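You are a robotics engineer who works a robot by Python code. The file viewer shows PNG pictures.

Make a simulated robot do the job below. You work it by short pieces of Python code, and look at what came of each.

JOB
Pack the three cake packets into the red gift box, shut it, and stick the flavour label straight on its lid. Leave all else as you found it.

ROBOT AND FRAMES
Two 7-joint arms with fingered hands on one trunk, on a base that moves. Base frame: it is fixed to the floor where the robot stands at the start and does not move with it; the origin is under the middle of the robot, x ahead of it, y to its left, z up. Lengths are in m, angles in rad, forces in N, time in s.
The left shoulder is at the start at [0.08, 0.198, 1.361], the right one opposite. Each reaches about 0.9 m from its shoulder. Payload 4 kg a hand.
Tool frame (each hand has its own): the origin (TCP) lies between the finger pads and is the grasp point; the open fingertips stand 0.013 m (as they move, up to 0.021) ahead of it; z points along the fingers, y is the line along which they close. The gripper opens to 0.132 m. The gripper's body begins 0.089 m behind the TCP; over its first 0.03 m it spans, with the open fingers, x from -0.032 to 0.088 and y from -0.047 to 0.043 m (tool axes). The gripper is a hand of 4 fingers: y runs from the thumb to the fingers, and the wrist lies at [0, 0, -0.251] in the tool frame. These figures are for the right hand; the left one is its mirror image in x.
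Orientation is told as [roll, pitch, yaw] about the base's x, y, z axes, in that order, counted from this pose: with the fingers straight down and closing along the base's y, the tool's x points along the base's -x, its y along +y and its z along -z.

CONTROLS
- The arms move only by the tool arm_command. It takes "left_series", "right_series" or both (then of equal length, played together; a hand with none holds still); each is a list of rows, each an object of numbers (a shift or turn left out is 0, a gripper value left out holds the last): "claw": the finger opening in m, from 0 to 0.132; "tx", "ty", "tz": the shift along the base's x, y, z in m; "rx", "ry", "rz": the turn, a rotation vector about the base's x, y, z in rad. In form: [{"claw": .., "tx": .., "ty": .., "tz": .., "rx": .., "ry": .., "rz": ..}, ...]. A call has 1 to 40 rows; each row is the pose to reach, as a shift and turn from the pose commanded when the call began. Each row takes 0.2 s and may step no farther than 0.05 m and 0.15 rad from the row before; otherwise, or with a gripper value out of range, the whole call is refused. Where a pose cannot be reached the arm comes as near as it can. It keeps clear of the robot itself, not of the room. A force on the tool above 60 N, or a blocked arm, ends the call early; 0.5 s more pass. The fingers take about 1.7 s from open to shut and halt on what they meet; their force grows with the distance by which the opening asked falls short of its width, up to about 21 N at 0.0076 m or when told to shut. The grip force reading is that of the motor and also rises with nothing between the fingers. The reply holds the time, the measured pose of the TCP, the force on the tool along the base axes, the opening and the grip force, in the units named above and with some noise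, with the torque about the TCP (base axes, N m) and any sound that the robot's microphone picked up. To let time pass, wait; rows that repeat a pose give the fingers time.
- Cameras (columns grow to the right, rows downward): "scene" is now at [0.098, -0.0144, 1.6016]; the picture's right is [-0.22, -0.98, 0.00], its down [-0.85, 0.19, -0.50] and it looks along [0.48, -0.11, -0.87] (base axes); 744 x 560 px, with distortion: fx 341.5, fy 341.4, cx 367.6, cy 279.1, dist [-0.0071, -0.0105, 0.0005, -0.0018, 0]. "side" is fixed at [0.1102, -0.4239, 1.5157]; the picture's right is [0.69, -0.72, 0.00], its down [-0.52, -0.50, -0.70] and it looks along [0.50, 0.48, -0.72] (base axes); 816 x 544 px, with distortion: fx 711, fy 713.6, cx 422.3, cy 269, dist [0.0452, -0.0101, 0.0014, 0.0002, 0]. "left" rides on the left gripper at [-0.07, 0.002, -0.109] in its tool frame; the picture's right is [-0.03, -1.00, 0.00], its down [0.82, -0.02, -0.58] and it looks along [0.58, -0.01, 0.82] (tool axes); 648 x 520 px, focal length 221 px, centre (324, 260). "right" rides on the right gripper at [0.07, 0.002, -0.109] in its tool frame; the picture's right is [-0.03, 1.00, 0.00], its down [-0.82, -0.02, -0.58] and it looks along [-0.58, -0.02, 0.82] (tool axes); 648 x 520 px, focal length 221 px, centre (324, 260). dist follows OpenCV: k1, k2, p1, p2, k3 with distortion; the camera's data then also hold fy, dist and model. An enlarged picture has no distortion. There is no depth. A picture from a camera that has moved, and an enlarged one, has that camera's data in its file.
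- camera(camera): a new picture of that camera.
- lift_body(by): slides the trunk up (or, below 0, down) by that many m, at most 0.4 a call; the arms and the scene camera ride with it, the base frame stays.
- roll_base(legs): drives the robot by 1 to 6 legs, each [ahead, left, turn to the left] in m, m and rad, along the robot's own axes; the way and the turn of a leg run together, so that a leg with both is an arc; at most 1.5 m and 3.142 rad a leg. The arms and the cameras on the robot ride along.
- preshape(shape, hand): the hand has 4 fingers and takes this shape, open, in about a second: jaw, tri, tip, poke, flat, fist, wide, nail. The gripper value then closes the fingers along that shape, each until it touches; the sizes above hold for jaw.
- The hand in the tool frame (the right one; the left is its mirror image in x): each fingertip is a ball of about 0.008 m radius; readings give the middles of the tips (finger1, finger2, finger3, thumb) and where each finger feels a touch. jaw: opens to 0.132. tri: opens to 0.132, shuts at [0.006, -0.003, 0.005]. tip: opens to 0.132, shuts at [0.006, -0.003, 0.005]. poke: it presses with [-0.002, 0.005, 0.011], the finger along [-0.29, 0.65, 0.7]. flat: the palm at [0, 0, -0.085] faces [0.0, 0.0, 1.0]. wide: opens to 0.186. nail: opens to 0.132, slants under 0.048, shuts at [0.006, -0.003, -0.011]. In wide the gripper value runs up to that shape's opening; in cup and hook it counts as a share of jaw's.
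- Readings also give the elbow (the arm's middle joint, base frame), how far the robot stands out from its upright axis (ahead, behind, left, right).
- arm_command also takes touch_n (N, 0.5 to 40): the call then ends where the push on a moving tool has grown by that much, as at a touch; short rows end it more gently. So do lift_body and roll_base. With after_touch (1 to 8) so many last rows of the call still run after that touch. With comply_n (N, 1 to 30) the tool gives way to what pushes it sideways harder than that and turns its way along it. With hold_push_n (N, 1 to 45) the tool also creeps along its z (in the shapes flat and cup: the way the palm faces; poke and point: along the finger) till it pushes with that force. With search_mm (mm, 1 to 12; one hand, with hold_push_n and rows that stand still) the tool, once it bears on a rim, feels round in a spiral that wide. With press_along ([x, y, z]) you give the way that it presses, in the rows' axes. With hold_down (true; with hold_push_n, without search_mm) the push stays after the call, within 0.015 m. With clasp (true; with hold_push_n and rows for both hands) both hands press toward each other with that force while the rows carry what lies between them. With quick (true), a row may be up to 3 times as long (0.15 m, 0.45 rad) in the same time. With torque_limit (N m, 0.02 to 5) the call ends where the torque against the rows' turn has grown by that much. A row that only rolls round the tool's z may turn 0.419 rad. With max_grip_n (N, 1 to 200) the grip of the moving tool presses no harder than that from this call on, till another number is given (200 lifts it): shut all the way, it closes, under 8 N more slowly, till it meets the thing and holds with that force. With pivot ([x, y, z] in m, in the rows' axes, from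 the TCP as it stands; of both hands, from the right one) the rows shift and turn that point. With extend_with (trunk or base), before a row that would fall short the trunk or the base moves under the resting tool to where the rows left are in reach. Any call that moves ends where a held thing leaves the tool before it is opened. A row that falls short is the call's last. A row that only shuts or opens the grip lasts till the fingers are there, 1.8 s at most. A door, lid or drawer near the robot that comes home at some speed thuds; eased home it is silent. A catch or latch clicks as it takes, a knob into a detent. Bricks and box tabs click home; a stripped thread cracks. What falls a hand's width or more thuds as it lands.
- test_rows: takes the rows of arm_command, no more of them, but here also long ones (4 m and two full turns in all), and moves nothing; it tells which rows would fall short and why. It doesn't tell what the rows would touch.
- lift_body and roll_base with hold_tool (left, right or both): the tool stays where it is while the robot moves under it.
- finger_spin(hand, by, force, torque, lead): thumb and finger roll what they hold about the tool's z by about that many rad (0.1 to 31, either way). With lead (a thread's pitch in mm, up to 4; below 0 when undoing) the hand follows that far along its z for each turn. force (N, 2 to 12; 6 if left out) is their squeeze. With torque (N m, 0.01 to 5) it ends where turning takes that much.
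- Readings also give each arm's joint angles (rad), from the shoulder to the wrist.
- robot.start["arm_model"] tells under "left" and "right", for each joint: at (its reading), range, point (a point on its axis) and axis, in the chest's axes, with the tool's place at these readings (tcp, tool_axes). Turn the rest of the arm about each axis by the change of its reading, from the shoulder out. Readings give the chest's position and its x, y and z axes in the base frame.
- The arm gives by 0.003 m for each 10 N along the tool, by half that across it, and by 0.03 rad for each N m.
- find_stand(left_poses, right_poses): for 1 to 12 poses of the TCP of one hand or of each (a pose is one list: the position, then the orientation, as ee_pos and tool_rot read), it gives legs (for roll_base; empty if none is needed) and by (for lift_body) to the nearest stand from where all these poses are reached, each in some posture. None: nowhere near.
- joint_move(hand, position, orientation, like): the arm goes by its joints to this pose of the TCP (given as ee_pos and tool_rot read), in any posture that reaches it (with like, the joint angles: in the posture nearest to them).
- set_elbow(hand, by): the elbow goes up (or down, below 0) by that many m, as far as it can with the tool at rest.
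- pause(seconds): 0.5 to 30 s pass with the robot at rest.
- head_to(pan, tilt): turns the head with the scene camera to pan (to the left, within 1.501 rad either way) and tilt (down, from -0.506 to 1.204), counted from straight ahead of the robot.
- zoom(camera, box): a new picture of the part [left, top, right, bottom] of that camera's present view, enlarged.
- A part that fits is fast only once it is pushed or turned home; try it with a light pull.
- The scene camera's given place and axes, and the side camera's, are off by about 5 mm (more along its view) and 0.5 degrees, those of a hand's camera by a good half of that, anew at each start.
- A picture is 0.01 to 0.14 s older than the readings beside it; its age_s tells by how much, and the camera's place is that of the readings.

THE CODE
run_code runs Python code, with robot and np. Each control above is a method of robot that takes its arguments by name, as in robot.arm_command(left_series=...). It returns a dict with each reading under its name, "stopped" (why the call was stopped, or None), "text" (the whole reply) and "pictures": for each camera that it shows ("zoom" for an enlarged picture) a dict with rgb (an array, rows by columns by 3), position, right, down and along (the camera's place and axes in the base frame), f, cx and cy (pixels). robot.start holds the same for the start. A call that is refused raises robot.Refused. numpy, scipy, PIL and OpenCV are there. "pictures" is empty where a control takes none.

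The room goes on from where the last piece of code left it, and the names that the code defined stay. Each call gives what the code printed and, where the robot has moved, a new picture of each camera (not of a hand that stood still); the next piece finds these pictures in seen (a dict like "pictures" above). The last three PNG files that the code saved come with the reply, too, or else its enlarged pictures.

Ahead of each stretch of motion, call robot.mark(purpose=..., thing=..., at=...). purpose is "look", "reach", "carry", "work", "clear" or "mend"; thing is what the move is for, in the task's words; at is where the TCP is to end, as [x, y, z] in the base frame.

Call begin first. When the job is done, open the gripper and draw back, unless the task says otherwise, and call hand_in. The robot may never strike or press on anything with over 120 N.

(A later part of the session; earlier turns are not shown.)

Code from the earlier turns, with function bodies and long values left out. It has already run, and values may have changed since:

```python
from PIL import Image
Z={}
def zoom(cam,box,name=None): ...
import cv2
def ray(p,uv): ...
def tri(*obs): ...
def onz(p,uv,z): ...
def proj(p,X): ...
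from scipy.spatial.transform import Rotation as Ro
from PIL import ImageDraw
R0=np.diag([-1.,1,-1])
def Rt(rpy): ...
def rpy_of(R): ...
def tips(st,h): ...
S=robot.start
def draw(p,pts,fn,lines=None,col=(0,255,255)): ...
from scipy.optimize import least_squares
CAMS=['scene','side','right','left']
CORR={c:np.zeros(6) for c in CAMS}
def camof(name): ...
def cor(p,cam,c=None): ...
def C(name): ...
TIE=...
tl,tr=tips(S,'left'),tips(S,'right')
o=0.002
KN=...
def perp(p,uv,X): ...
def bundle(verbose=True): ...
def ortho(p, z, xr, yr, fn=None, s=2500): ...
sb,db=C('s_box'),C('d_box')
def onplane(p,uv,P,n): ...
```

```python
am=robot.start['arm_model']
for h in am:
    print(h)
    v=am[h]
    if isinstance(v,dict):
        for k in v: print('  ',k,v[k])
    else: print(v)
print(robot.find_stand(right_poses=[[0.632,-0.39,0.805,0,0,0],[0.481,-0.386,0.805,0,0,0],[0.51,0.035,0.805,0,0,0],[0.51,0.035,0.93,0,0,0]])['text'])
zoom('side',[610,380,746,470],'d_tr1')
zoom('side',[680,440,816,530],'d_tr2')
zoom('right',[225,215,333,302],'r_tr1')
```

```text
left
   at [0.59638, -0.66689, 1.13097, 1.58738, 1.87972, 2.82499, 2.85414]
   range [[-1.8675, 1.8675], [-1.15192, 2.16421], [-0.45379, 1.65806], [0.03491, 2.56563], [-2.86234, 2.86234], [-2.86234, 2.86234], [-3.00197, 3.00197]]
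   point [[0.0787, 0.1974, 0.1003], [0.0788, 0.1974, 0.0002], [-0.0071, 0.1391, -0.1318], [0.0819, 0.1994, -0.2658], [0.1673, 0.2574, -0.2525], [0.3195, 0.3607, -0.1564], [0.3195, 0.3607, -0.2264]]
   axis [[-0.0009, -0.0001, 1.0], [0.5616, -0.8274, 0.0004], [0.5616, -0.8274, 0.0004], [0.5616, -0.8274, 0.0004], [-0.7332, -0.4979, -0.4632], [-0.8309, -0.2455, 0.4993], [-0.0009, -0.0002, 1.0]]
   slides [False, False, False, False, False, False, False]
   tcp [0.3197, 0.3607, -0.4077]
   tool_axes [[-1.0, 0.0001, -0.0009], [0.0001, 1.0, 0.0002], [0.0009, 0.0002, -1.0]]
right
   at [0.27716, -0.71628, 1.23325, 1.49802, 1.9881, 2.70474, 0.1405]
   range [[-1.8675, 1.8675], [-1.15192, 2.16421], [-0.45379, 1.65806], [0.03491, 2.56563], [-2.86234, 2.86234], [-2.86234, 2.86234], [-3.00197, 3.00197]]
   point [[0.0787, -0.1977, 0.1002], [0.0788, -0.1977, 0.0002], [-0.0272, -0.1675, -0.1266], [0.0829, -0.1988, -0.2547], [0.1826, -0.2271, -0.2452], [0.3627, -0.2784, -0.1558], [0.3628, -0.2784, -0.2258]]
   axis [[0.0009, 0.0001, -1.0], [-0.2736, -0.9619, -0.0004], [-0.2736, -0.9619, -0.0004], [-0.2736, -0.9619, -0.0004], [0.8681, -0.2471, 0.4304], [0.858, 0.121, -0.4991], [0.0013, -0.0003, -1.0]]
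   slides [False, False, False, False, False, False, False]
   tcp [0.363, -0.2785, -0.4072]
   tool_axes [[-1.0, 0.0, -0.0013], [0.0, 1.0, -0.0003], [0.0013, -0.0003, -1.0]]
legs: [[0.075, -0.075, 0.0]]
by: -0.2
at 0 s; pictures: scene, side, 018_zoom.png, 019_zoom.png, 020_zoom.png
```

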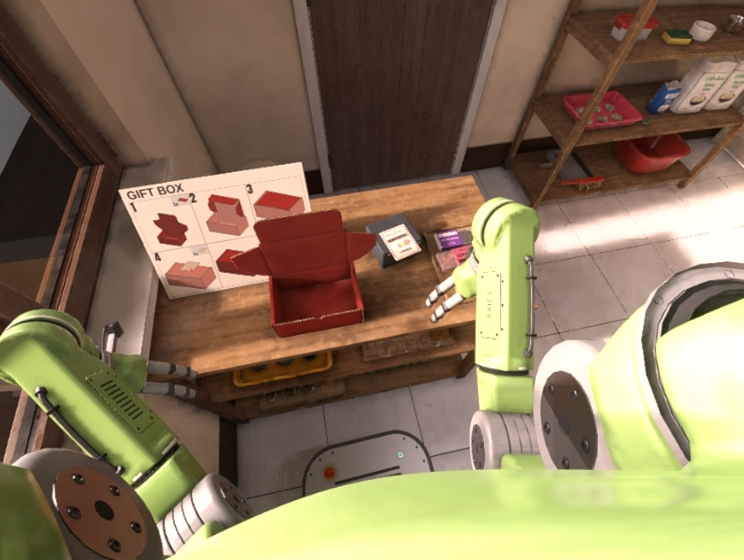

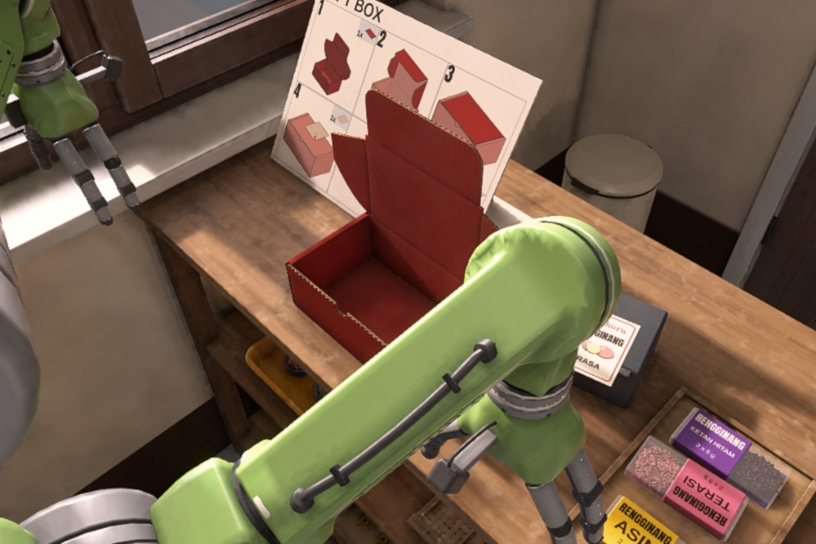

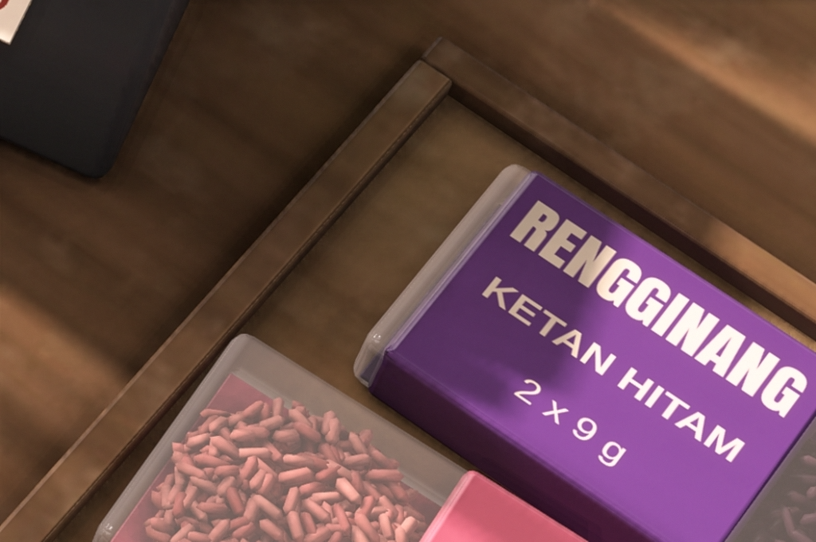

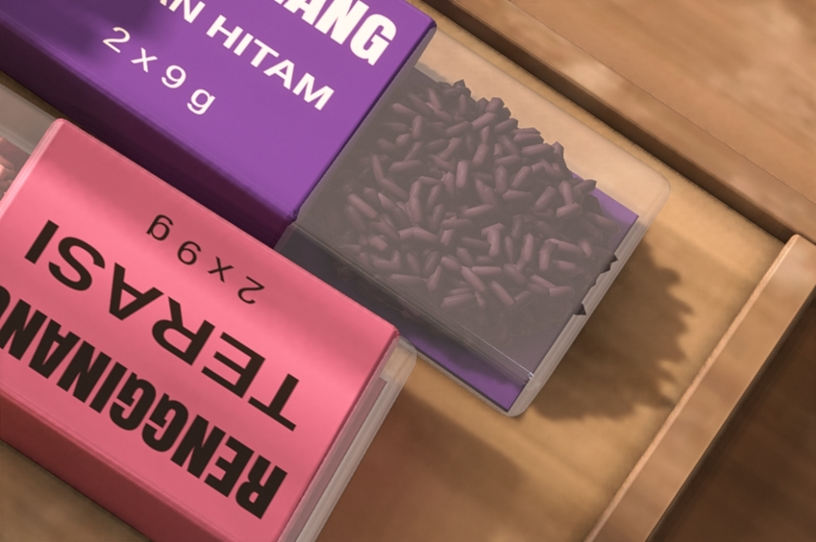

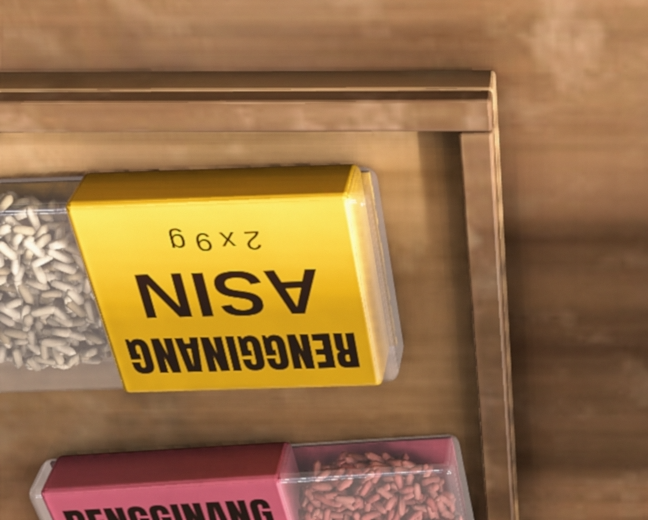

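```python
AM={h:{k:np.array(v) for k,v in am[h].items()} for h in ('left','right')}
def rot(a,t):
    a=a/np.linalg.norm(a);K=np.array([[0,-a[2],a[1]],[a[2],0,-a[0]],[-a[1],a[0],0]])
    return np.eye(3)+np.sin(t)*K+(1-np.cos(t))*K@K
def fk(h,q):
    m=AM[h];R=np.eye(3);t=np.zeros(3);P=[];A=[]
    for i in range(7):
        P.append(R@m['point'][i]+t);A.append(R@m['axis'][i])
        Ri=rot(m['axis'][i],q[i]-m['at'][i]);ti=m['point'][i]-Ri@m['point'][i]
        t=R@ti+t;R=R@Ri
    return R@m['tcp']+t,R@m['tool_axes'].T,np.array(P),np.array(A)
def ik(h,p,R,q0,chest,it=80,mar=0.03):
    m=AM[h];lo=m['range'][:,0]+mar;hi=m['range'][:,1]-mar;q=np.clip(np.array(q0,float),lo,hi);p=np.array(p)-chest
    for _ in range(it):
        x,Rr,P,A=fk(h,q);e=np.r_[p-x,0.25*Ro.from_matrix(R@Rr.T).as_rotvec()]
        if np.linalg.norm(e)<3e-4: break
        J=np.vstack([np.cross(A,x-P).T,0.25*A.T]);free=np.ones(7,bool)
        for k in range(3):
            Jf=J*free;dq=Jf.T@np.linalg.solve(Jf@Jf.T+2e-4*np.eye(6),e)
            bad=((q<=lo+1e-9)&(dq<0))|((q>=hi-1e-9)&(dq>0))
            if not bad.any(): break
            free&=~bad
        n=np.abs(dq).max();q=np.clip(q+dq*min(1,0.3/max(n,1e-9)),lo,hi)
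    return q,np.linalg.norm(e)
rng=np.random.default_rng(0)
def ikall(h,p,R,chest,n=25):
    m=AM[h];out=[]
    for i in range(n):
        q0=m['at'] if i==0 else rng.uniform(m['range'][:,0],m['range'][:,1])
        q,e=ik(h,p,R,q0,chest)
        if e<1e-3: out.append(q)
    return out
def frame(z,y):
    z=np.array(z,float);z/=np.linalg.norm(z);y=np.array(y,float);y-=z*(y@z);y/=np.linalg.norm(y)
    return np.array([np.cross(y,z),y,z]).T
sc0=cor(S['pictures']['scene'],'scene')
print('base front',onz(sc0,(370,436),0.2),onz(sc0,(370,436),0.3),'table edge',onz(sc0,(200,374),.785),onz(sc0,(465,322),.785),onz(sc0,(472,176),.785))
lc=cor(S['pictures']['left'],'left')
print('base',tri((sc0,(330,473)),(lc,(388,185)),(cor(S['pictures']['right'],'right'),(481,27))))
P={'yellow':([.481,-.386,.805],R0),'purple':([.632,-.39,.805],R0),'purple up':([.632,-.39,.90],R0),'box':([.51,.035,.805],R0),'box up':([.51,.035,.91],R0)}
for dx,dy in [(0,0),(0.05,-0.05),(0.08,-0.05),(0.1,0)]:
  for dz in (0,-0.1,-0.2,-0.3):
    ch=np.array([dx,dy,1.36+dz])
    print(dx,dy,dz,{k:round(ik('right',p,R,AM['right']['at'],ch)[1],3) for k,(p,R) in P.items()})
```

```text
base front [ 0.2295 -0.0396  0.2   ] [ 0.2201 -0.0374  0.3   ] table edge [0.3971 0.3424 0.785 ] [ 0.3841 -0.3273  0.785 ] [ 0.8823 -0.542   0.785 ]
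base (array([0.1474, 0.1243, 0.2511]), [0.0072, 0.0098, 0.0052])
0 0 0 {'yellow': np.float64(0.0), 'purple': np.float64(0.012), 'purple up': np.float64(0.0), 'box': np.float64(0.0), 'box up': np.float64(0.0)}
0 0 -0.1 {'yellow': np.float64(0.0), 'purple': np.float64(0.0), 'purple up': np.float64(0.0), 'box': np.float64(0.0), 'box up': np.float64(0.0)}
0 0 -0.2 {'yellow': np.float64(0.0), 'purple': np.float64(0.0), 'purple up': np.float64(0.0), 'box': np.float64(0.0), 'box up': np.float64(0.0)}
0 0 -0.3 {'yellow': np.float64(0.012), 'purple': np.float64(0.0), 'purple up': np.float64(0.0), 'box': np.float64(0.0), 'box up': np.float64(0.023)}
0.05 -0.05 0 {'yellow': np.float64(0.0), 'purple': np.float64(0.0), 'purple up': np.float64(0.0), 'box': np.float64(0.0), 'box up': np.float64(0.0)}
0.05 -0.05 -0.1 {'yellow': np.float64(0.0), 'purple': np.float64(0.0), 'purple up': np.float64(0.0), 'box': np.float64(0.0), 'box up': np.float64(0.0)}
0.05 -0.05 -0.2 {'yellow': np.float64(0.0), 'purple': np.float64(0.0), 'purple up': np.float64(0.0), 'box': np.float64(0.0), 'box up': np.float64(0.0)}
0.05 -0.05 -0.3 {'yellow': np.float64(0.049), 'purple': np.float64(0.0), 'purple up': np.float64(0.009), 'box': np.float64(0.0), 'box up': np.float64(0.032)}
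0.08 -0.05 0 {'yellow': np.float64(0.0), 'purple': np.float64(0.0), 'purple up': np.float64(0.0), 'box': np.float64(0.0), 'box up': np.float64(0.0)}
0.08 -0.05 -0.1 {'yellow': np.float64(0.0), 'purple': np.float64(0.0), 'purple up': np.float64(0.0), 'box': np.float64(0.0), 'box up': np.float64(0.0)}
0.08 -0.05 -0.2 {'yellow': np.float64(0.0), 'purple': np.float64(0.0), 'purple up': np.float64(0.0), 'box': np.float64(0.0), 'box up': np.float64(0.009)}
0.08 -0.05 -0.3 {'yellow': np.float64(0.056), 'purple': np.float64(0.0), 'purple up': np.float64(0.017), 'box': np.float64(0.006), 'box up': np.float64(0.051)}
0.1 0 0 {'yellow': np.float64(0.0), 'purple': np.float64(0.0), 'purple up': np.float64(0.0), 'box': np.float64(0.0), 'box up': np.float64(0.0)}
0.1 0 -0.1 {'yellow': np.float64(0.0), 'purple': np.float64(0.0), 'purple up': np.float64(0.0), 'box': np.float64(0.0), 'box up': np.float64(0.0)}
0.1 0 -0.2 {'yellow': np.float64(0.0), 'purple': np.float64(0.0), 'purple up': np.float64(0.0), 'box': np.float64(0.0), 'box up': np.float64(0.041)}
0.1 0 -0.3 {'yellow': np.float64(0.055), 'purple': np.float64(0.0), 'purple up': np.float64(0.017), 'box': np.float64(0.038), 'box up': np.float64(0.092)}
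at 0 s; pictures: none, as the robot has not moved
```

```python
BY=-0.024
Rb=rot(np.array([0,0,1.]),BY); ex,ey,ez=Rb.T
BC=np.array([0.5144,0.0355,0.0])
def B(x,y,z): return BC+Rb@np.array([x,y,z])
def slerp(Ra,Rb_,t): return Ro.from_rotvec(Ro.from_matrix(Rb_@Ra.T).as_rotvec()*t).as_matrix()@Ra
def track(h,poses,q,chest,n=8,show=True):
    p0,Ra,_,_=fk(h,q);p0=p0+chest;worst=0
    for name,p,R in poses:
        w=0
        for t in np.linspace(0,1,n+1)[1:]:
            q,e=ik(h,p0+(np.array(p)-p0)*t,slerp(Ra,R,t),q,chest);w=max(w,e)
        p0,Ra=np.array(p),R
        if show: print('  %-10s'%name,'err %.3f/%.3f'%(e,w),np.round(q,2),'elbow',np.round(fk(h,q)[2][3]+chest,2))
    return q
for dz in (-0.08,-0.16):
    ch=np.array([0,0,1.36+dz]);print(dz)
    Rs=frame(ey,ex); print(Rs[:,0])
    Rs=frame(ey,-ex) if frame(ey,-ex)[2,0]>0 else Rs
    seq=[('box up',B(0,0,.92),R0),('side',B(0.068,-.17,1.035),Rs),('pinch',B(0.068,-.07,1.035),Rs)]
    for a in (65,130):
        Q=rot(-ey,np.radians(a));seq.append(('tuck%d'%a,B(.068,-.07,.999)+Q@np.array([0,0,.036]),Q@Rs))
    lx=np.array([np.cos(.231),np.sin(.231),0])
    for sg in (1,-1):
        print(' label thumb', 'down' if sg>0 else 'up')
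        track('right',(seq if sg>0 else [])+[('label',[.58,-.22,.857],frame(lx+[0,0,-.25],[0,0,sg])),('place',B(-.04,0,.89),frame(ex+[0,0,-.25],[0,0,sg]))],AM['right']['at'],ch)
```

```text
-0.08
[-0.  0.  1.]
 label thumb down
  box up     err 0.000/0.000 [-0.49  0.24  0.82  0.97  1.94  2.76  0.86] elbow [ 0.26 -0.1   1.07]
  side       err 0.147/0.147 [ 0.36  1.66 -0.42  0.06  2.83  2.83  1.22] elbow [ 0.39 -0.32  1.27]
  pinch      err 0.171/0.171 [ 0.19  1.61 -0.42  0.06  2.83  2.83  1.32] elbow [ 0.41 -0.26  1.26]
  tuck65     err 0.167/0.173 [ 0.2   1.51 -0.42  0.06  2.83  2.83  0.14] elbow [ 0.41 -0.26  1.23]
  tuck130    err 0.166/0.172 [ 0.22  1.48 -0.42  0.06  2.83  2.83 -1.07] elbow [ 0.4  -0.27  1.21]
  label      err 0.079/0.262 [-0.05 -0.01 -0.42  2.17  2.83  0.62  2.97] elbow [ 0.04 -0.2   0.94]
  place      err 0.127/0.127 [-0.44 -0.1  -0.42  2.41  2.83  0.83  2.97] elbow [ 0.02 -0.23  0.95]
 label thumb up
  label      err 0.067/0.067 [-0.04 -0.04 -0.42  2.02  2.83  0.22  0.15] elbow [ 0.03 -0.2   0.95]
  place      err 0.000/0.046 [-1.01 -0.01 -0.33  2.05  1.57  1.29  0.91] elbow [ 0.07 -0.22  0.94]
-0.16
[-0.  0.  1.]
 label thumb down
  box up     err 0.000/0.000 [-0.49  0.22  1.29  0.54  1.88  2.82  0.8 ] elbow [ 0.26 -0.1   1.06]
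  side       err 0.144/0.144 [ 0.32  1.7  -0.42  0.06  2.83  2.83  1.43] elbow [ 0.4  -0.3   1.21]
  pinch      err 0.175/0.175 [ 0.16  1.73 -0.42  0.06  2.83  2.83  1.49] elbow [ 0.41 -0.25  1.22]
  tuck65     err 0.177/0.177 [ 0.16  1.67 -0.42  0.06  2.83  2.83  0.29] elbow [ 0.41 -0.25  1.2 ]
  tuck130    err 0.171/0.176 [ 0.18  1.6  -0.42  0.06  2.83  2.83 -0.91] elbow [ 0.41 -0.26  1.17]
  label      err 0.352/0.352 [ 0.8   1.41 -0.42  0.06  2.83  2.83 -0.12] elbow [ 0.31 -0.43  1.11]
  place      err 0.518/0.518 [ 0.44  1.39 -0.42  0.06  2.83  2.83  0.12] elbow [ 0.37 -0.34  1.1 ]
 label thumb up
  label      err 0.069/0.069 [-0.05 -0.13 -0.21  2.23  2.83  0.68 -0.11] elbow [ 0.04 -0.2   0.86]
  place      err 0.000/0.047 [-1.01 -0.05 -0.18  2.21  1.63  1.43  0.59] elbow [ 0.07 -0.21  0.86]
at 0 s; pictures: none, as the robot has not moved
```

```python
def margin(h,q):
    r=AM[h]['range'];return np.minimum(q-r[:,0],r[:,1]-q)
def best(h,p,R,ch,n=30,k=2):
    s=ikall(h,p,R,ch,n);out=[]
    for sg in (1,-1):
        c=[q for q in s if q[5]*sg>0]
        c.sort(key=lambda q:-margin(h,q).min())
        out+=c[:k]
    return out
ch=np.array([0,0,1.28])
for h,sg in (('right',1),('left',-1)):
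    for yv in (-ex,ex):
        Rs=frame(sg*ey,yv)
        print(h,'tool x',Rs[:,0])
        for q in best(h,B(.068,-sg*.07,1.035),Rs,ch,k=1): print('   tuck',np.round(q,2))
for h in ('right','left'):
  for sg in (1,-1):
    for nm,p,R in [('label',[.58,-.22,.857],frame(lx+[0,0,-.25],[0,0,sg])),('place',B(-.04,0,.89),frame(ex+[0,0,-.25],[0,0,sg]))]:
        for q in best(h,p,R,ch,k=1): print(h,sg,nm,np.round(q,2))
```

```text
right tool x [ 0.  0. -1.]
   tuck [ 0.18  0.4   0.27  1.08 -2.28  2.14 -0.56]
   tuck [ 0.18  0.22  0.79  0.61  2.32 -2.14 -2.35]
right tool x [-0.  0.  1.]
   tuck [ 0.18  0.39  0.29  1.07 -2.28  2.14  2.58]
   tuck [ 0.18  0.21  0.79  0.61  2.32 -2.14  0.79]
left tool x [ 0. -0.  1.]
   tuck [ 0.3   0.61  0.04  1.04 -2.46  2.42 -0.79]
   tuck [ 0.3   0.52  0.26  0.89  2.53 -2.43 -2.11]
left tool x [ 0.  0. -1.]
   tuck [ 0.3   0.42  0.58  0.58 -2.5   2.43  2.22]
   tuck [ 0.3   0.43  0.52  0.65  2.51 -2.43  0.97]
right 1 label [ 0.29 -0.19 -0.02  1.81 -2.26  0.68  1.85]
right 1 label [ 0.29 -0.36  0.31  1.62  1.27 -0.66 -1.  ]
right 1 place [-1.01 -0.24  0.13  1.82  1.57  1.28 -2.22]
right 1 place [-1.01 -0.34  0.32  1.7  -0.87 -1.27  1.66]
right -1 label [ 0.29 -0.46  0.51  1.48 -2.16  0.64 -1.39]
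right -1 label [ 0.29 -0.43  0.46  1.52  1.3  -0.65  2.1 ]
right -1 place [-1.01 -0.38  0.4   1.65  1.55  1.27  0.97]
right -1 place [-1.01 -0.35  0.33  1.69 -0.87 -1.27 -1.48]
left 1 place [-0.8  -0.46  0.15  1.97  1.74  0.98 -2.19]
left 1 place [-0.8  -0.47  0.18  1.95 -0.89 -0.98  1.47]
left -1 place [-0.8  -0.53  0.28  1.89  1.72  0.97  0.97]
left -1 place [-0.8  -0.53  0.29  1.89 -0.9  -0.97 -1.65]
at 0 s; pictures: none, as the robot has not moved
```

```python
ST={'last':S}
CMD={h:[np.array(S[h+'_ee_pos']),Rt(S[h+'_tool_rot'])] for h in ('left','right')}
CMD['left'][1]=R0.copy();CMD['right'][1]=R0.copy()
def sync(h,r=None):
    r=r or ST['last'];CMD[h]=[np.array(r[h+'_ee_pos']),Rt(r[h+'_tool_rot'])]
def mkrows(h,poses):
    p0,Ra=CMD[h];rows=[]
    for ps in poses:
        d=np.array(ps[0])-p0;rv=Ro.from_matrix(ps[1]@Ra.T).as_rotvec()
        row=dict(tx=d[0],ty=d[1],tz=d[2],rx=rv[0],ry=rv[1],rz=rv[2])
        if len(ps)>2 and ps[2] is not None: row['claw']=ps[2]
        rows.append({k:float(v) for k,v in row.items()})
    return rows
def path(h,wps,step=.04,astep=.13,blend=.03,ease=True,n=None,w0=None,start=None):
    """wps: (p,R[,claw]); corner-rounded, eased rows"""
    p0,Ra=start or CMD[h]
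    w=ST['last'][h+'_width'] if w0 is None else w0
    K=[(np.array(p0,float),Ra,min(max(w,0),.132))];anyc=False
    for ps in wps:
        c=ps[2] if len(ps)>2 and ps[2] is not None else K[-1][2]
        anyc|=len(ps)>2 and ps[2] is not None
        K.append((np.array(ps[0],float),ps[1] if ps[1] is not None else K[-1][1],c))
    L=[max(np.linalg.norm(b[0]-a[0])/step,np.linalg.norm(Ro.from_matrix(b[1]@a[1].T).as_rotvec())/astep,1e-6) for a,b in zip(K,K[1:])]
    T=np.r_[0,np.cumsum(L)]
    def lin(s):
        i=min(max(np.searchsorted(T,s,'right')-1,0),len(L)-1);t=min(max((s-T[i])/L[i],0),1);a,b=K[i],K[i+1]
        return a[0]+(b[0]-a[0])*t,slerp(a[1],b[1],t),a[2]+(b[2]-a[2])*t
    def at(s):
        p,R,c=lin(s)
        for i in range(1,len(K)-1):
            r=min(blend/step,L[i-1]/2,L[i]/2)
            if r>0 and abs(s-T[i])<r:
                t=(s-T[i]+r)/(2*r);p=(1-t)**2*lin(T[i]-r)[0]+2*t*(1-t)*K[i][0]+t*t*lin(T[i]+r)[0]
        return p,R,c
    N=n or max(1,int(np.ceil(T[-1]+(1.2 if ease else 0))))
    wt=np.ones(N)
    if ease and N>=4: wt[0]=.6;wt[-1]=.4;wt[-2]=.8
    ss=np.cumsum(wt)/wt.sum()*T[-1]
    out=[at(s) for s in ss]
    return [(p,R,c if anyc else None) for p,R,c in out]
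def show(r,hs=('right',)):
    print('t',r['t'],'stopped',r['stopped'])
    for h in hs:
        print(h,'p',r[h+'_ee_pos'],'rot',r[h+'_tool_rot'],'F',r[h+'_ft_force'],'T',r[h+'_wrist_torque'],'w',r[h+'_width'],'g',r[h+'_grasp_force'],'\n   q',r[h+'_joint angles'],'cmd',CMD[h][0])
    for l in r['text'].split('\n'):
        k=l.split(':')[0]
        if not any(k.endswith(e) for e in('ee_pos','tool_rot','ft_force','wrist_torque','_width','grasp_force','_shape','fingertips','joint angles','_elbow','heading','stands out','chest axes','tilt','up)')) and k!='t': print('  |',l)
def go(left=None,right=None,quiet=False,**kw):
    a={};n=max(len(left or []),len(right or []))
    for h,ps in (('left',left),('right',right)):
        if ps: a[h+'_series']=mkrows(h,list(ps)+[ps[-1]]*(n-len(ps)))
    r=robot.arm_command(**a,**kw);ST['last']=r
    hs=[h for h,ps in (('left',left),('right',right)) if ps]
    for h,ps in (('left',left),('right',right)):
        if ps:
            if r['stopped'] or 'hold_push_n' in kw or 'comply_n' in kw or np.linalg.norm(np.array(r[h+'_ee_pos'])-ps[-1][0])>.006: sync(h,r)
            else: CMD[h]=[np.array(ps[-1][0],float),ps[-1][1]]
    if not quiet: show(r,hs)
    return r
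def test(left=None,right=None):
    a={};n=max(len(left or []),len(right or []))
    for h,ps in (('left',left),('right',right)):
        if ps: a[h+'_series']=mkrows(h,list(ps)+[ps[-1]]*(n-len(ps)))
    print(robot.test_rows(**a)['text'])
def Rz(a): return rot(np.array([0,0,1.]),a)
test(right=[([.481,-.386,.87],R0),([.481,-.386,.805],R0),([.481,-.386,.91],R0),(B(0,0,.91),R0),(B(0,0,.805),R0),(B(0,0,.91),R0),([.632,-.39,.9],R0),([.632,-.39,.805],R0)])
# window sill edge
for z in (.82,.86,.9): print(z,onz(C('d_lt'),(400,405),z),onz(C('s_lt'),(232,150),z),onz(C('s_lt'),(200,100),z),onz(lc,(240,250),z))
```

```text
right hand would fall short: row 8 (row 8: the arm is stretched; short by 0.019 m and 0.0 rad; the last pose is in reach with the trunk moved by -0.05 m; with extend_with the robot looks for a place from which the rows are in reach)
right fingertips at the last pose, as now bent (base frame): [[0.612, -0.316, 0.801], [0.648, -0.316, 0.801], [0.648, -0.464, 0.801], [0.612, -0.464, 0.801]]
0.82 [0.352  0.4746 0.82  ] [0.4705 0.4513 0.82  ] [0.4956 0.4663 0.82  ] [0.2347 0.4663 0.82  ]
0.86 [0.338  0.4228 0.86  ] [0.4516 0.428  0.86  ] [0.4753 0.4421 0.86  ] [0.2608 0.449  0.86  ]
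0.9 [0.324 0.371 0.9  ] [0.4326 0.4046 0.9   ] [0.4551 0.418  0.9   ] [0.2869 0.4317 0.9   ]
at 0 s; pictures: scene, side
```

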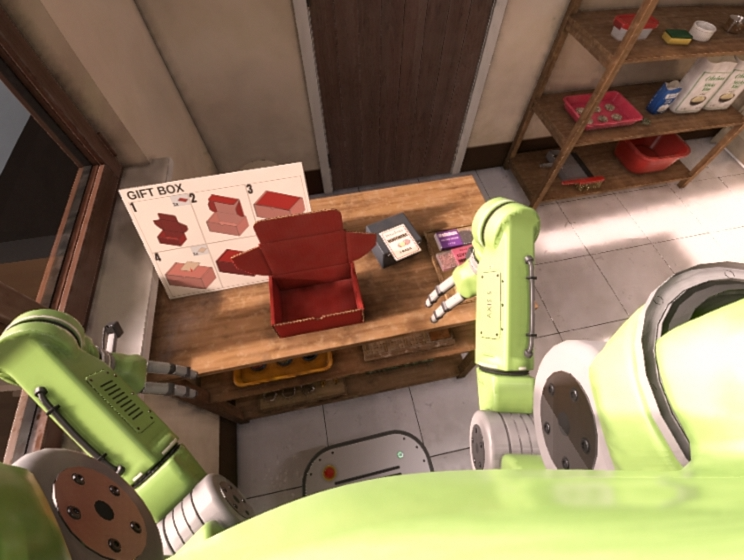

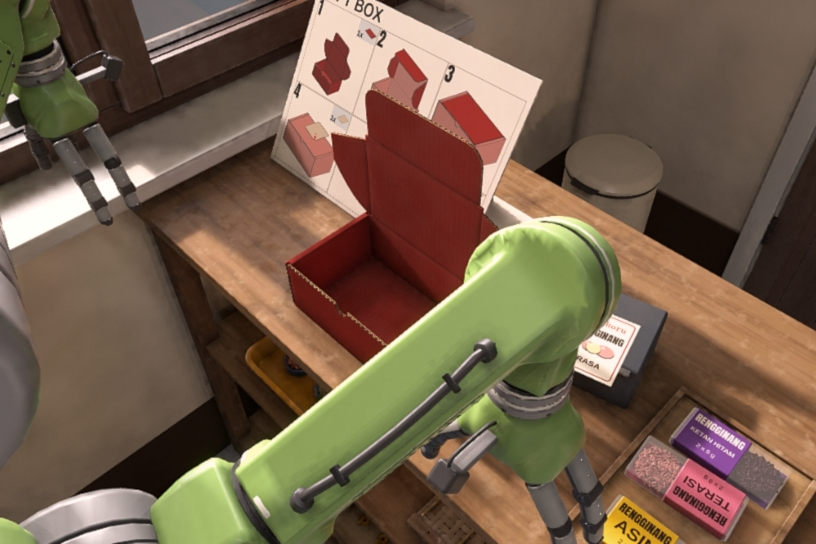

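```python
PK={'yellow':(np.array([.481,-.386]),0.02),'pink':(np.array([.566,-.372]),0.069),'purple':(np.array([.632,-.390]),0.0)}
c,a=PK['yellow']
robot.mark(purpose='reach',thing='yellow cake packet',at=[c[0],c[1],0.807])
r=robot.lift_body(by=-0.07);ST['last']=r
for h in ('left','right'): CMD[h][0]=np.array(r[h+'_ee_pos'])
show(r,('left','right'))
r=go(right=path('right',[([c[0],c[1],.85],Rz(a)@R0,.128)]))
print(r['right_fingertips'])
```

```text
t 1.4 stopped None
left p [0.3222, 0.3609, 0.8822] rot [-0.001, 0.002, -0.001] F [0.6, -0.7, 0.3] T [0.05, -0.01, 0.0] w 0.1321 g 0.2 
   q [0.597, -0.649, 1.101, 1.602, 1.869, 2.836, 2.841] cmd [0.3222 0.3609 0.8822]
right p [0.3652, -0.2796, 0.883] rot [0.001, 0.003, -0.002] F [0.2, -0.8, -0.6] T [0.0, -0.02, 0.04] w 0.1319 g 0.1 
   q [0.278, -0.703, 1.208, 1.51, 1.984, 2.709, 0.136] cmd [ 0.3652 -0.2796  0.883 ]
  | chest position: [0.0015, -0.0009, 1.2929]
t 3.6 stopped None
right p [0.4799, -0.385, 0.8485] rot [-0.003, -0.001, 0.022] F [1.2, 0.0, 0.1] T [0.01, 0.01, -0.02] w 0.1281 g 0.0 
   q [0.438, -0.058, 0.88, 1.065, 2.222, 2.409, 0.194] cmd [ 0.481 -0.386  0.85 ]
  | right joints allow a turn about the tool's z of: [3.142, -3.491]
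  | chest position: [0.0017, -0.0003, 1.2952]
[[0.0183, 0.0725, 0.0053], [-0.0185, 0.0715, 0.0045], [-0.0185, -0.0722, 0.0051], [0.0185, -0.0717, 0.004]]
at 4 s; pictures: scene, right, left, side
```

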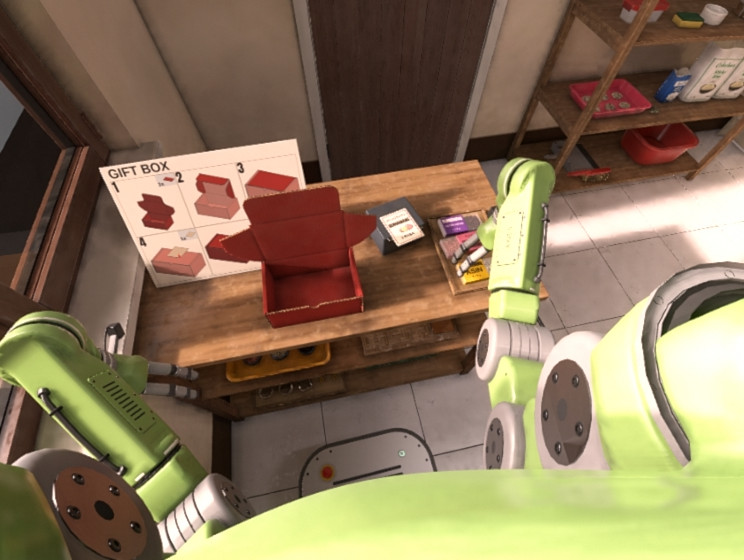

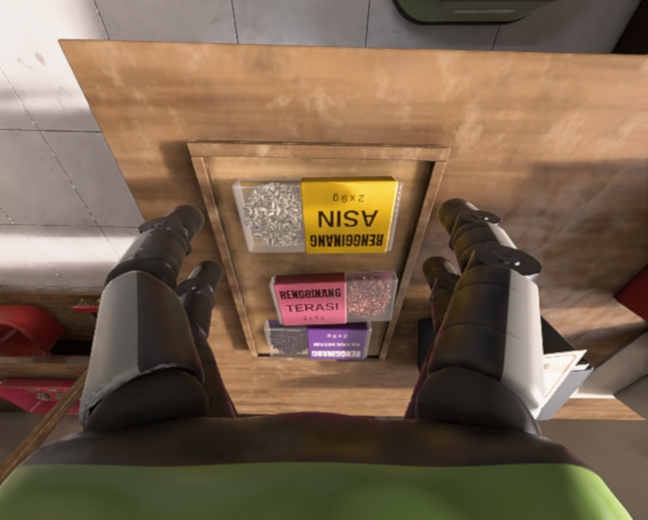

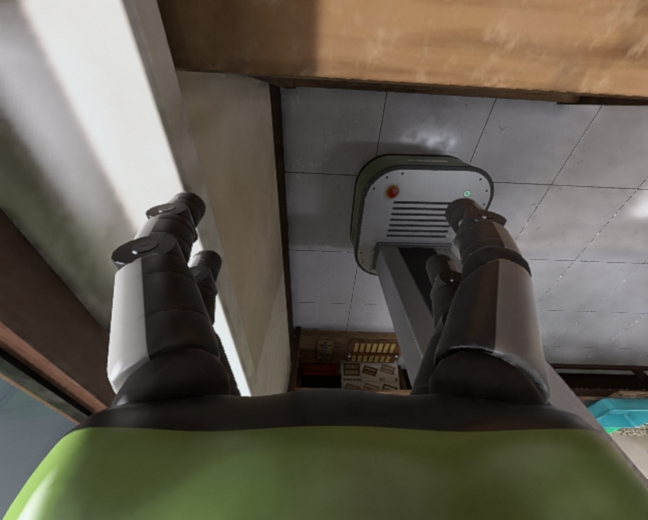

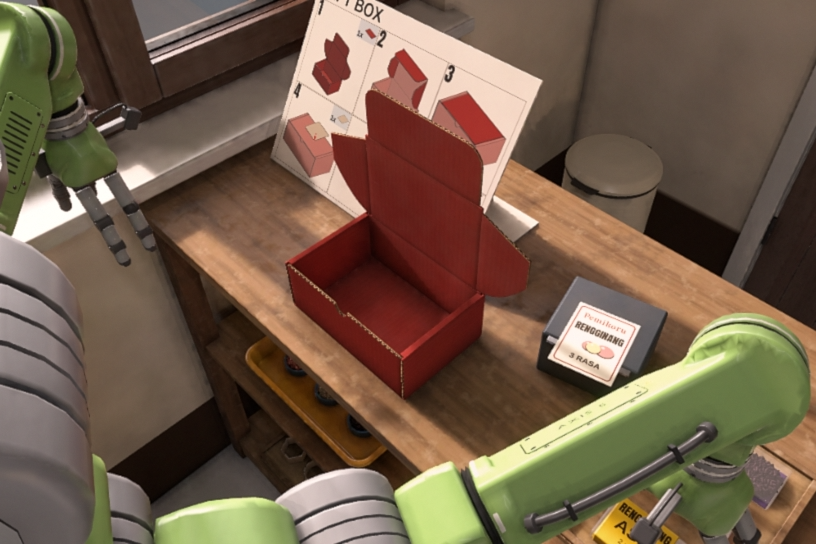

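```python
zoom('right',[175,125,465,370],'r_tray2')
zoom('side',[270,180,550,410],'d_box2')
zoom('side',[525,265,685,405],'d_lab2')
```

```text
at 4 s; pictures: 027_zoom.png, 028_zoom.png, 029_zoom.png
```

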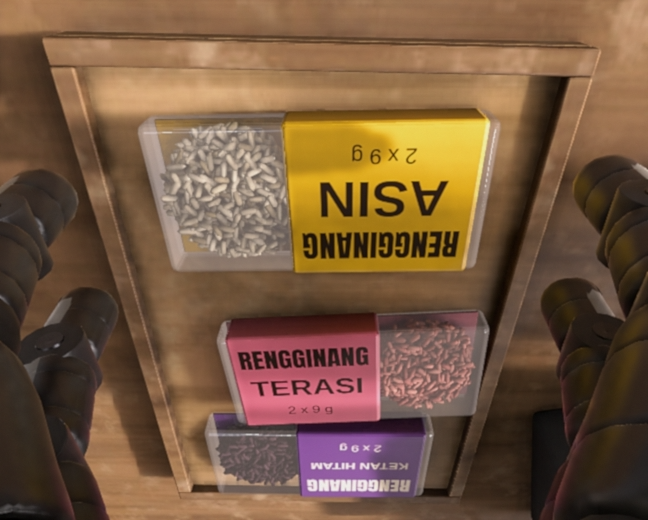

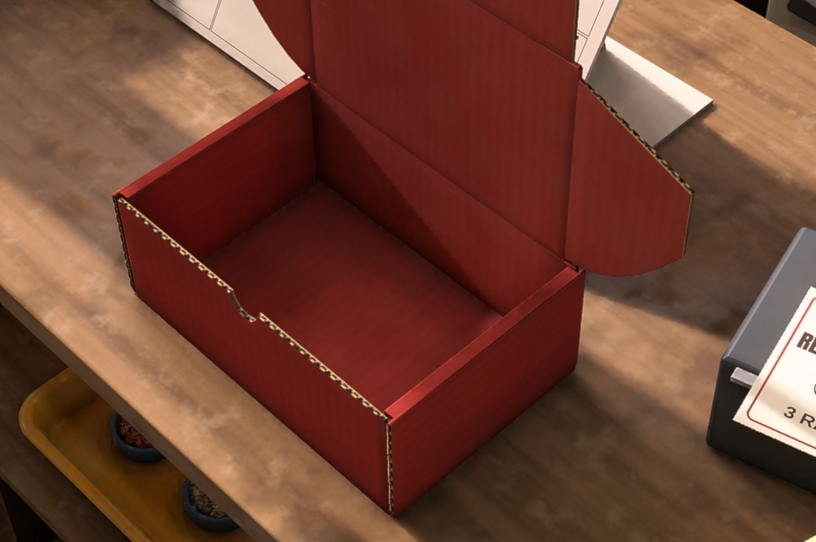

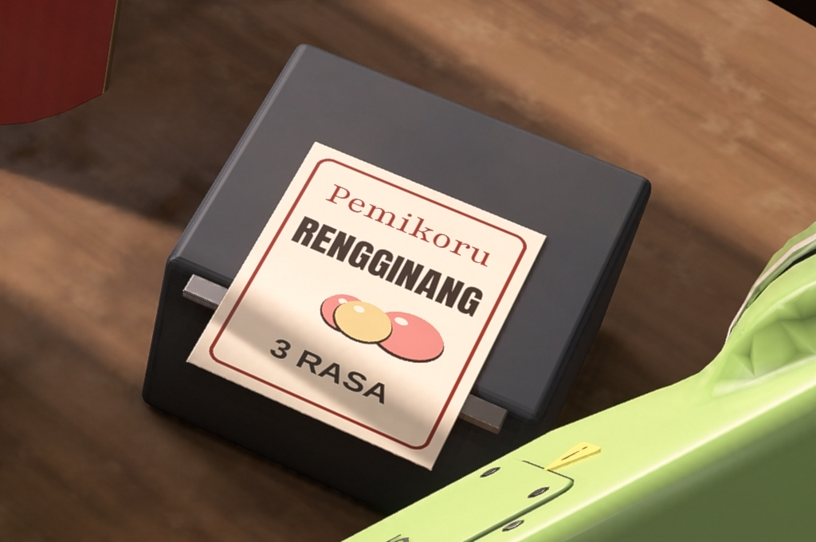

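```python
TIE[7]['d_lab2']=(432,470);TIE[8]['d_lab2']=(545,235);TIE[10]['d_lab2']=(187,362);TIE[11]['d_lab2']=(315,142)
TIE[12]['r_tray2']=(461,497);TIE[13]['r_tray2']=(301,497);TIE[14]['r_tray2']=(381,418);TIE[15]['r_tray2']=(464,269);TIE[16]['r_tray2']=(296,272)
TIE+=[{'r_tray2':(600,49),'r_tr1':(497,99)},{'r_tray2':(568,77),'r_tr1':(461,132)},{'r_tray2':(179,493),'d_lab':(769,406),'r_tray':(246,462)},
 {'s_box':(596,417),'d_box2':(392,420)},{'s_box':(596,465),'d_box2':(396,516)},{'s_box':(562,253),'d_box2':(585,271)},{'s_box':(641,154),'d_box2':(695,191)}]
bundle()
ortho(C('r_tray2'),0.808,(0.42,0.71),(-0.50,-0.28),'a.png',s=3000)
```

```text
scene [-0.0036 -0.0041 -0.0044  0.0035 -0.0054  0.0076]
side [ 0.0022  0.0014 -0.0035 -0.0041 -0.0039  0.0067]
right [ 0.0013  0.0011  0.0049  0.01    0.0029 -0.001 ]
left [0. 0. 0. 0. 0. 0.]
('s_box', (277, 477)) [0.4475 0.1439 0.863 ] [0.0001, 0.0001]
('s_box', (266, 303)) [0.5851 0.1402 0.8633] [0.0007, 0.0005, 0.0011]
('s_box', (227, 190)) [0.5841 0.1302 0.998 ] [0.0003, 0.0003]
('s_box', (533, 141)) [ 0.58   -0.0633  0.9972] [0.0, 0.0]
('s_box', (128, 238)) [0.5872 0.2028 0.9637] [0.0004, 0.0004]
('s_box', (303, 521)) [0.4457 0.1444 0.7856] [0.0002, 0.0007, 0.0005]
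('s_box', (301, 355)) [0.5798 0.133  0.7872] [0.0008, 0.0008, 0.0001]
('s_lab', (378, 312)) [ 0.5799 -0.2597  0.8541] [0.0001, 0.0002, 0.0002, 0.0004]
('s_lab', (276, 165)) [ 0.6772 -0.2369  0.8539] [0.0006, 0.0005, 0.0004, 0.0003]
('s_lab', (275, 99)) [ 0.7199 -0.2479  0.8521] [0.0004, 0.0006, 0.0007]
('s_lab', (238, 370)) [ 0.5623 -0.1861  0.8548] [0.0003, 0.0002, 0.0005]
('s_lab', (141, 217)) [ 0.6597 -0.1633  0.8546] [0.0002, 0.0003, 0.0004]
('s_lab', (390, 206)) [ 0.6827 -0.3056  0.7917] [0.0012, 0.0009, 0.0003, 0.0021]
('s_lab', (580, 196)) [ 0.6583 -0.4004  0.8053] [0.0003, 0.0011, 0.0006, 0.0003]
('s_lab', (546, 309)) [ 0.5938 -0.3599  0.804 ] [0.0009, 0.0007, 0.0012, 0.0009]
('d_rt', (584, 324)) [ 0.5061 -0.3335  0.8065] [0.0005, 0.0002, 0.0004]
('d_rt', (806, 486)) [ 0.5078 -0.3963  0.8059] [0.0003, 0.0003, 0.0001]
('r_tray2', (600, 49)) [ 0.4348 -0.3003  0.7932] [0.0005, 0.0005]
('r_tray2', (568, 77)) [ 0.4423 -0.3087  0.7948] [0.0003, 0.0003]
('r_tray2', (179, 493)) [ 0.6798 -0.4758  0.791 ] [0.0014, 0.001, 0.0007]
('s_box', (596, 417)) [ 0.4421 -0.0719  0.8657] [0.0, 0.0]
('s_box', (596, 465)) [ 0.443  -0.0705  0.7811] [0.0002, 0.0002]
('s_box', (562, 253)) [ 0.5791 -0.0761  0.8638] [0.0008, 0.0008]
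('s_box', (641, 154)) [ 0.5798 -0.1346  0.9637] [0.0005, 0.0005]
s_lt [-0.0002  0.0011  0.0004]
s_lt [0.0007 0.0008 0.0006]
s_rt [ 0.0002  0.0005 -0.0001]
s_rt [0.0007 0.0008 0.    ]
d_lt [-0.0015  0.0006  0.0003]
d_lt [ 0.0006 -0.0008 -0.0008]
d_lt [-0.0005 -0.0007 -0.0011]
d_rt [ 0.0027 -0.001   0.0011]
at 4 s; pictures: a.png
```

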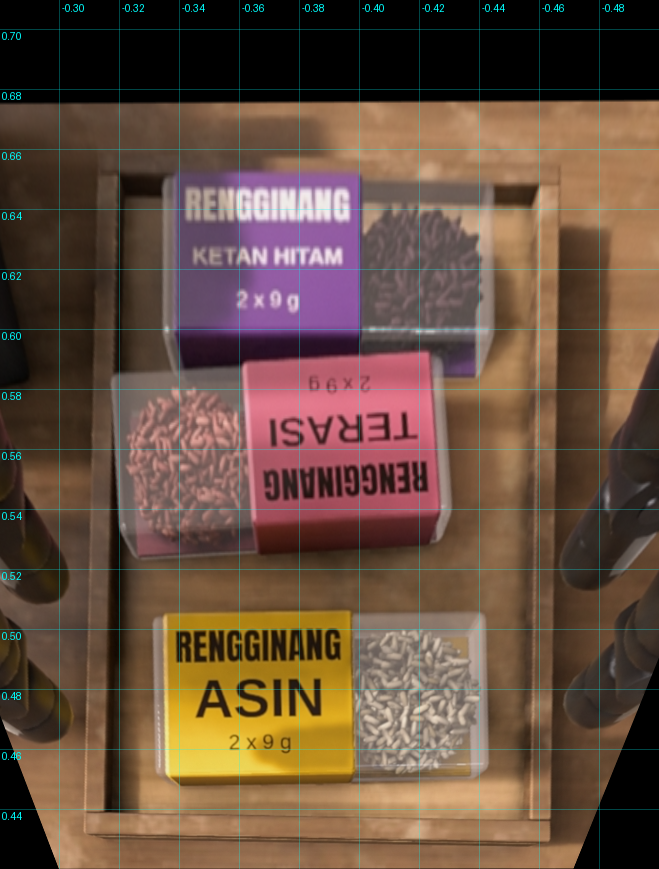

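```python
PK={'yellow':(np.array([.480,-.3865]),0.015),'pink':(np.array([.565,-.372]),0.069),'purple':(np.array([.631,-.390]),0.0)}
c,a=PK['yellow'];R=Rz(a)@R0
r=go(right=path('right',[([c[0],c[1],.83],R,.123),([c[0],c[1],.803],R,.123)],step=.015),touch_n=4)
print(r['right_fingertips'])
if not r['stopped']:
    p=CMD['right'][0]
    r=go(right=[(p,R,.10)],max_grip_n=6)
    print(r['right_fingertips'])
```

```text
t 6.2 stopped stopped in row 5 (right hand): the force on the tool changed by as much as was asked; the commanded pose now lies on the row's line, as far along as the tool got
right p [0.4781, -0.3861, 0.8075] rot [-0.002, 0.001, 0.016] F [-0.1, 0.4, -0.3] T [-0.03, 0.04, 0.05] w 0.122 g 0.1 
   q [0.442, -0.026, 0.75, 1.08, 2.321, 2.265, 0.297] cmd [ 0.4781 -0.3861  0.8075]
  | right joints allow a turn about the tool's z of: [2.793, -3.491]
  | chest position: [0.0019, -0.0002, 1.2951]
  | stopped in row 5 (right hand): the force on the tool changed by as much as was asked; the commanded pose now lies on the row's line, as far along as the tool got
[[0.0186, 0.0688, 0.0049], [-0.0178, 0.0697, 0.0048], [-0.0188, -0.0693, 0.0049], [0.0181, -0.0705, 0.0053]]
at 6 s; pictures: scene, right, side
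```

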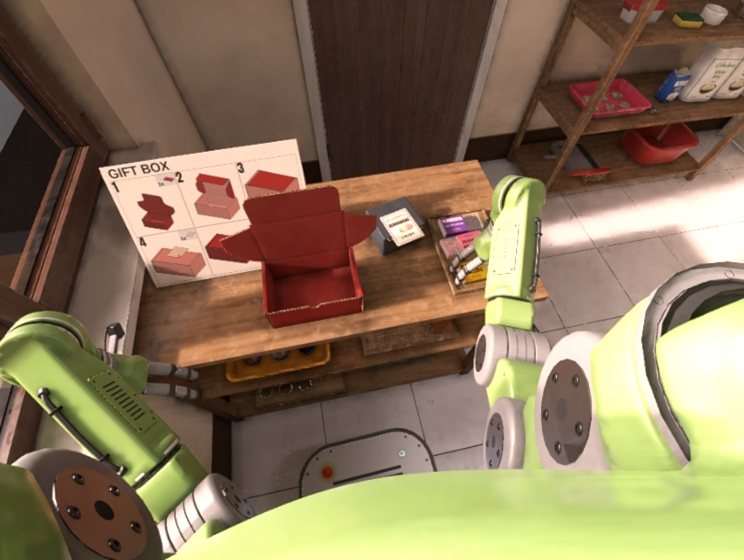

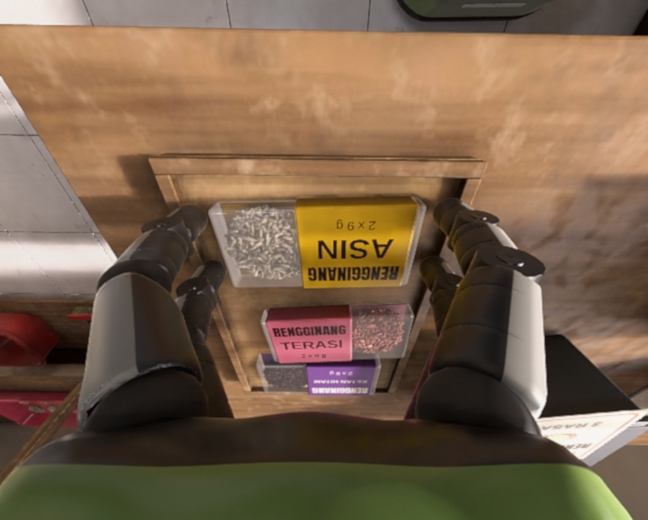

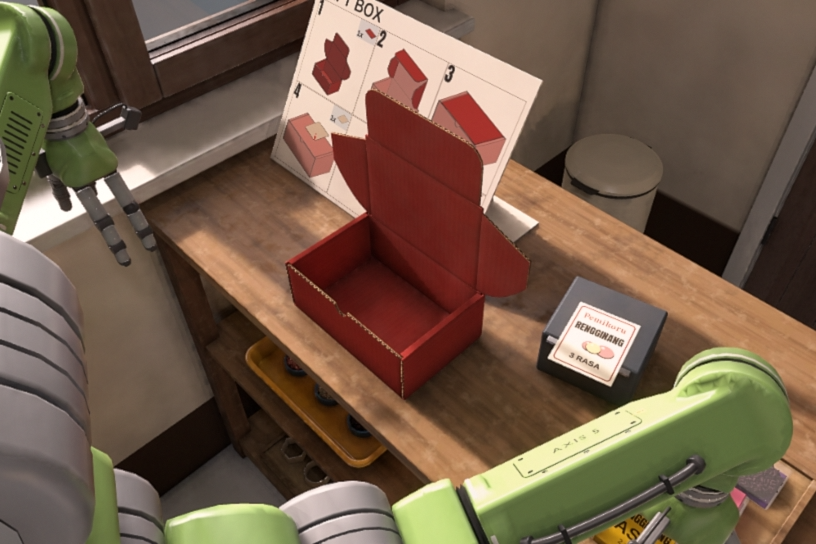

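```python
zoom('right',[140,140,500,410],'r_tray3')
zoom('scene',[420,200,544,300],'s_tray3')
```

```text
at 6 s; pictures: 032_zoom.png, 033_zoom.png
```

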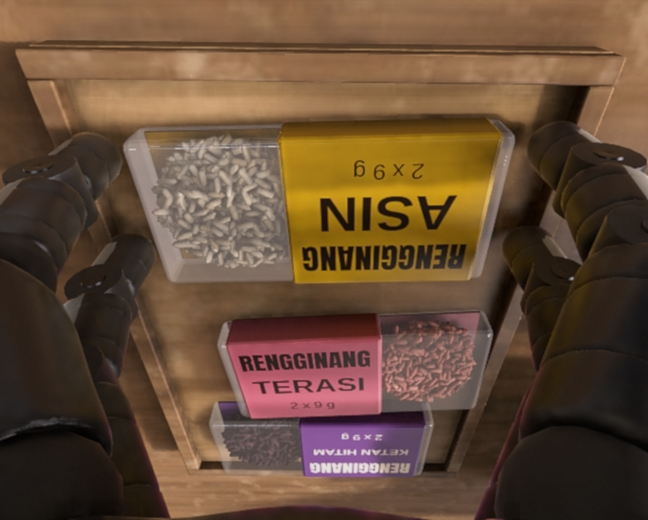

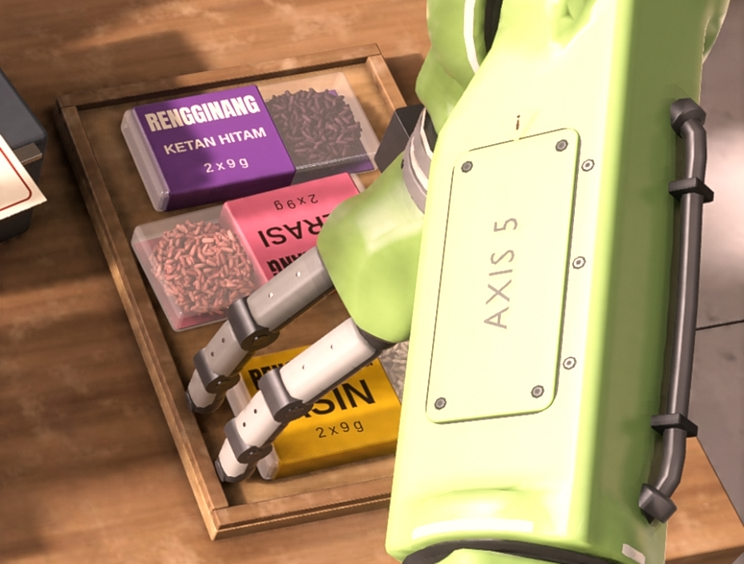

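```python
TIE[12]['r_tray3']=(460,473);TIE[13]['r_tray3']=(303,477);TIE[14]['r_tray3']=(381,414);TIE[15]['r_tray3']=(469,280);TIE[16]['r_tray3']=(295,283)
TIE[17]['r_tray3']=(625,57);TIE[18]['r_tray3']=(587,86);TIE[17]['s_tray3']=(216,527);TIE[12]['s_tray3']=(57,96);TIE[13]['s_tray3']=(257,85);TIE[14]['s_tray3']=(223,203);TIE[19]['s_tray3']=(378,45)
bundle(False);print(CORR)
for i in (5,7,12,13,14,15,16,17,18,19): print(i,*tri(*[(C(n),uv) for n,uv in TIE[i].items()]))
p=CMD['right'][0];R=CMD['right'][1]
r=go(right=[(p,R,.10)],max_grip_n=6)
print(r['right_fingertips'])
```

```text
{'scene': array([-0.0033, -0.0035, -0.0044,  0.0045, -0.0055,  0.0082]), 'side': array([ 0.0016,  0.0014, -0.0033, -0.0036, -0.0033,  0.0056]), 'right': array([ 0.0021,  0.0008,  0.0039,  0.007 ,  0.0009, -0.0013]), 'left': array([0., 0., 0., 0., 0., 0.])}
5 [0.4458 0.1441 0.7862] [0.0002, 0.0006, 0.0004]
7 [ 0.5793 -0.2596  0.8557] [0.0002, 0.0002, 0.0003, 0.0004]
12 [ 0.6815 -0.3053  0.7945] [0.0008, 0.0012, 0.0002, 0.0026, 0.0015, 0.0018]
13 [ 0.6581 -0.4004  0.8068] [0.0008, 0.0012, 0.0005, 0.0007, 0.0012, 0.0005]
14 [ 0.5936 -0.3598  0.8056] [0.0005, 0.0008, 0.0013, 0.0015, 0.0013, 0.0008]
15 [ 0.5066 -0.3336  0.807 ] [0.0008, 0.0002, 0.0006, 0.0012]
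16 [ 0.5072 -0.3962  0.8079] [0.0002, 0.0004, 0.0005, 0.0008]
17 [ 0.435  -0.3002  0.794 ] [0.0009, 0.0005, 0.0008, 0.0002]
18 [ 0.4427 -0.3086  0.7952] [0.0009, 0.0003, 0.0007]
19 [ 0.679  -0.4755  0.7934] [0.0018, 0.0012, 0.0008, 0.0007]
t 7.1 stopped None
right p [0.4777, -0.3859, 0.8078] rot [-0.003, 0.001, 0.016] F [0.1, 0.4, 0.7] T [-0.04, 0.03, 0.02] w 0.1151 g 5.7 
   q [0.44, -0.028, 0.75, 1.08, 2.321, 2.264, 0.298] cmd [ 0.4781 -0.3861  0.8075]
  | left_mean force: [-0.09, 0.14, 0.04]
  | right_mean force: [0.18, 0.19, 0.55]
  | right_touch: [[0.0175, 0.0579, 0.0057], [-0.018, 0.058, 0.0057], [-0.0173, -0.0575, 0.0057], [0.0181, -0.0577, 0.0047]]
  | right joints allow a turn about the tool's z of: [2.793, -3.491]
  | chest position: [0.0014, 0.0001, 1.2952]
[[0.018, 0.0634, 0.0068], [-0.0187, 0.0633, 0.0065], [-0.0184, -0.0642, 0.0061], [0.0178, -0.0642, 0.0056]]
at 7 s; pictures: scene, right, side
```

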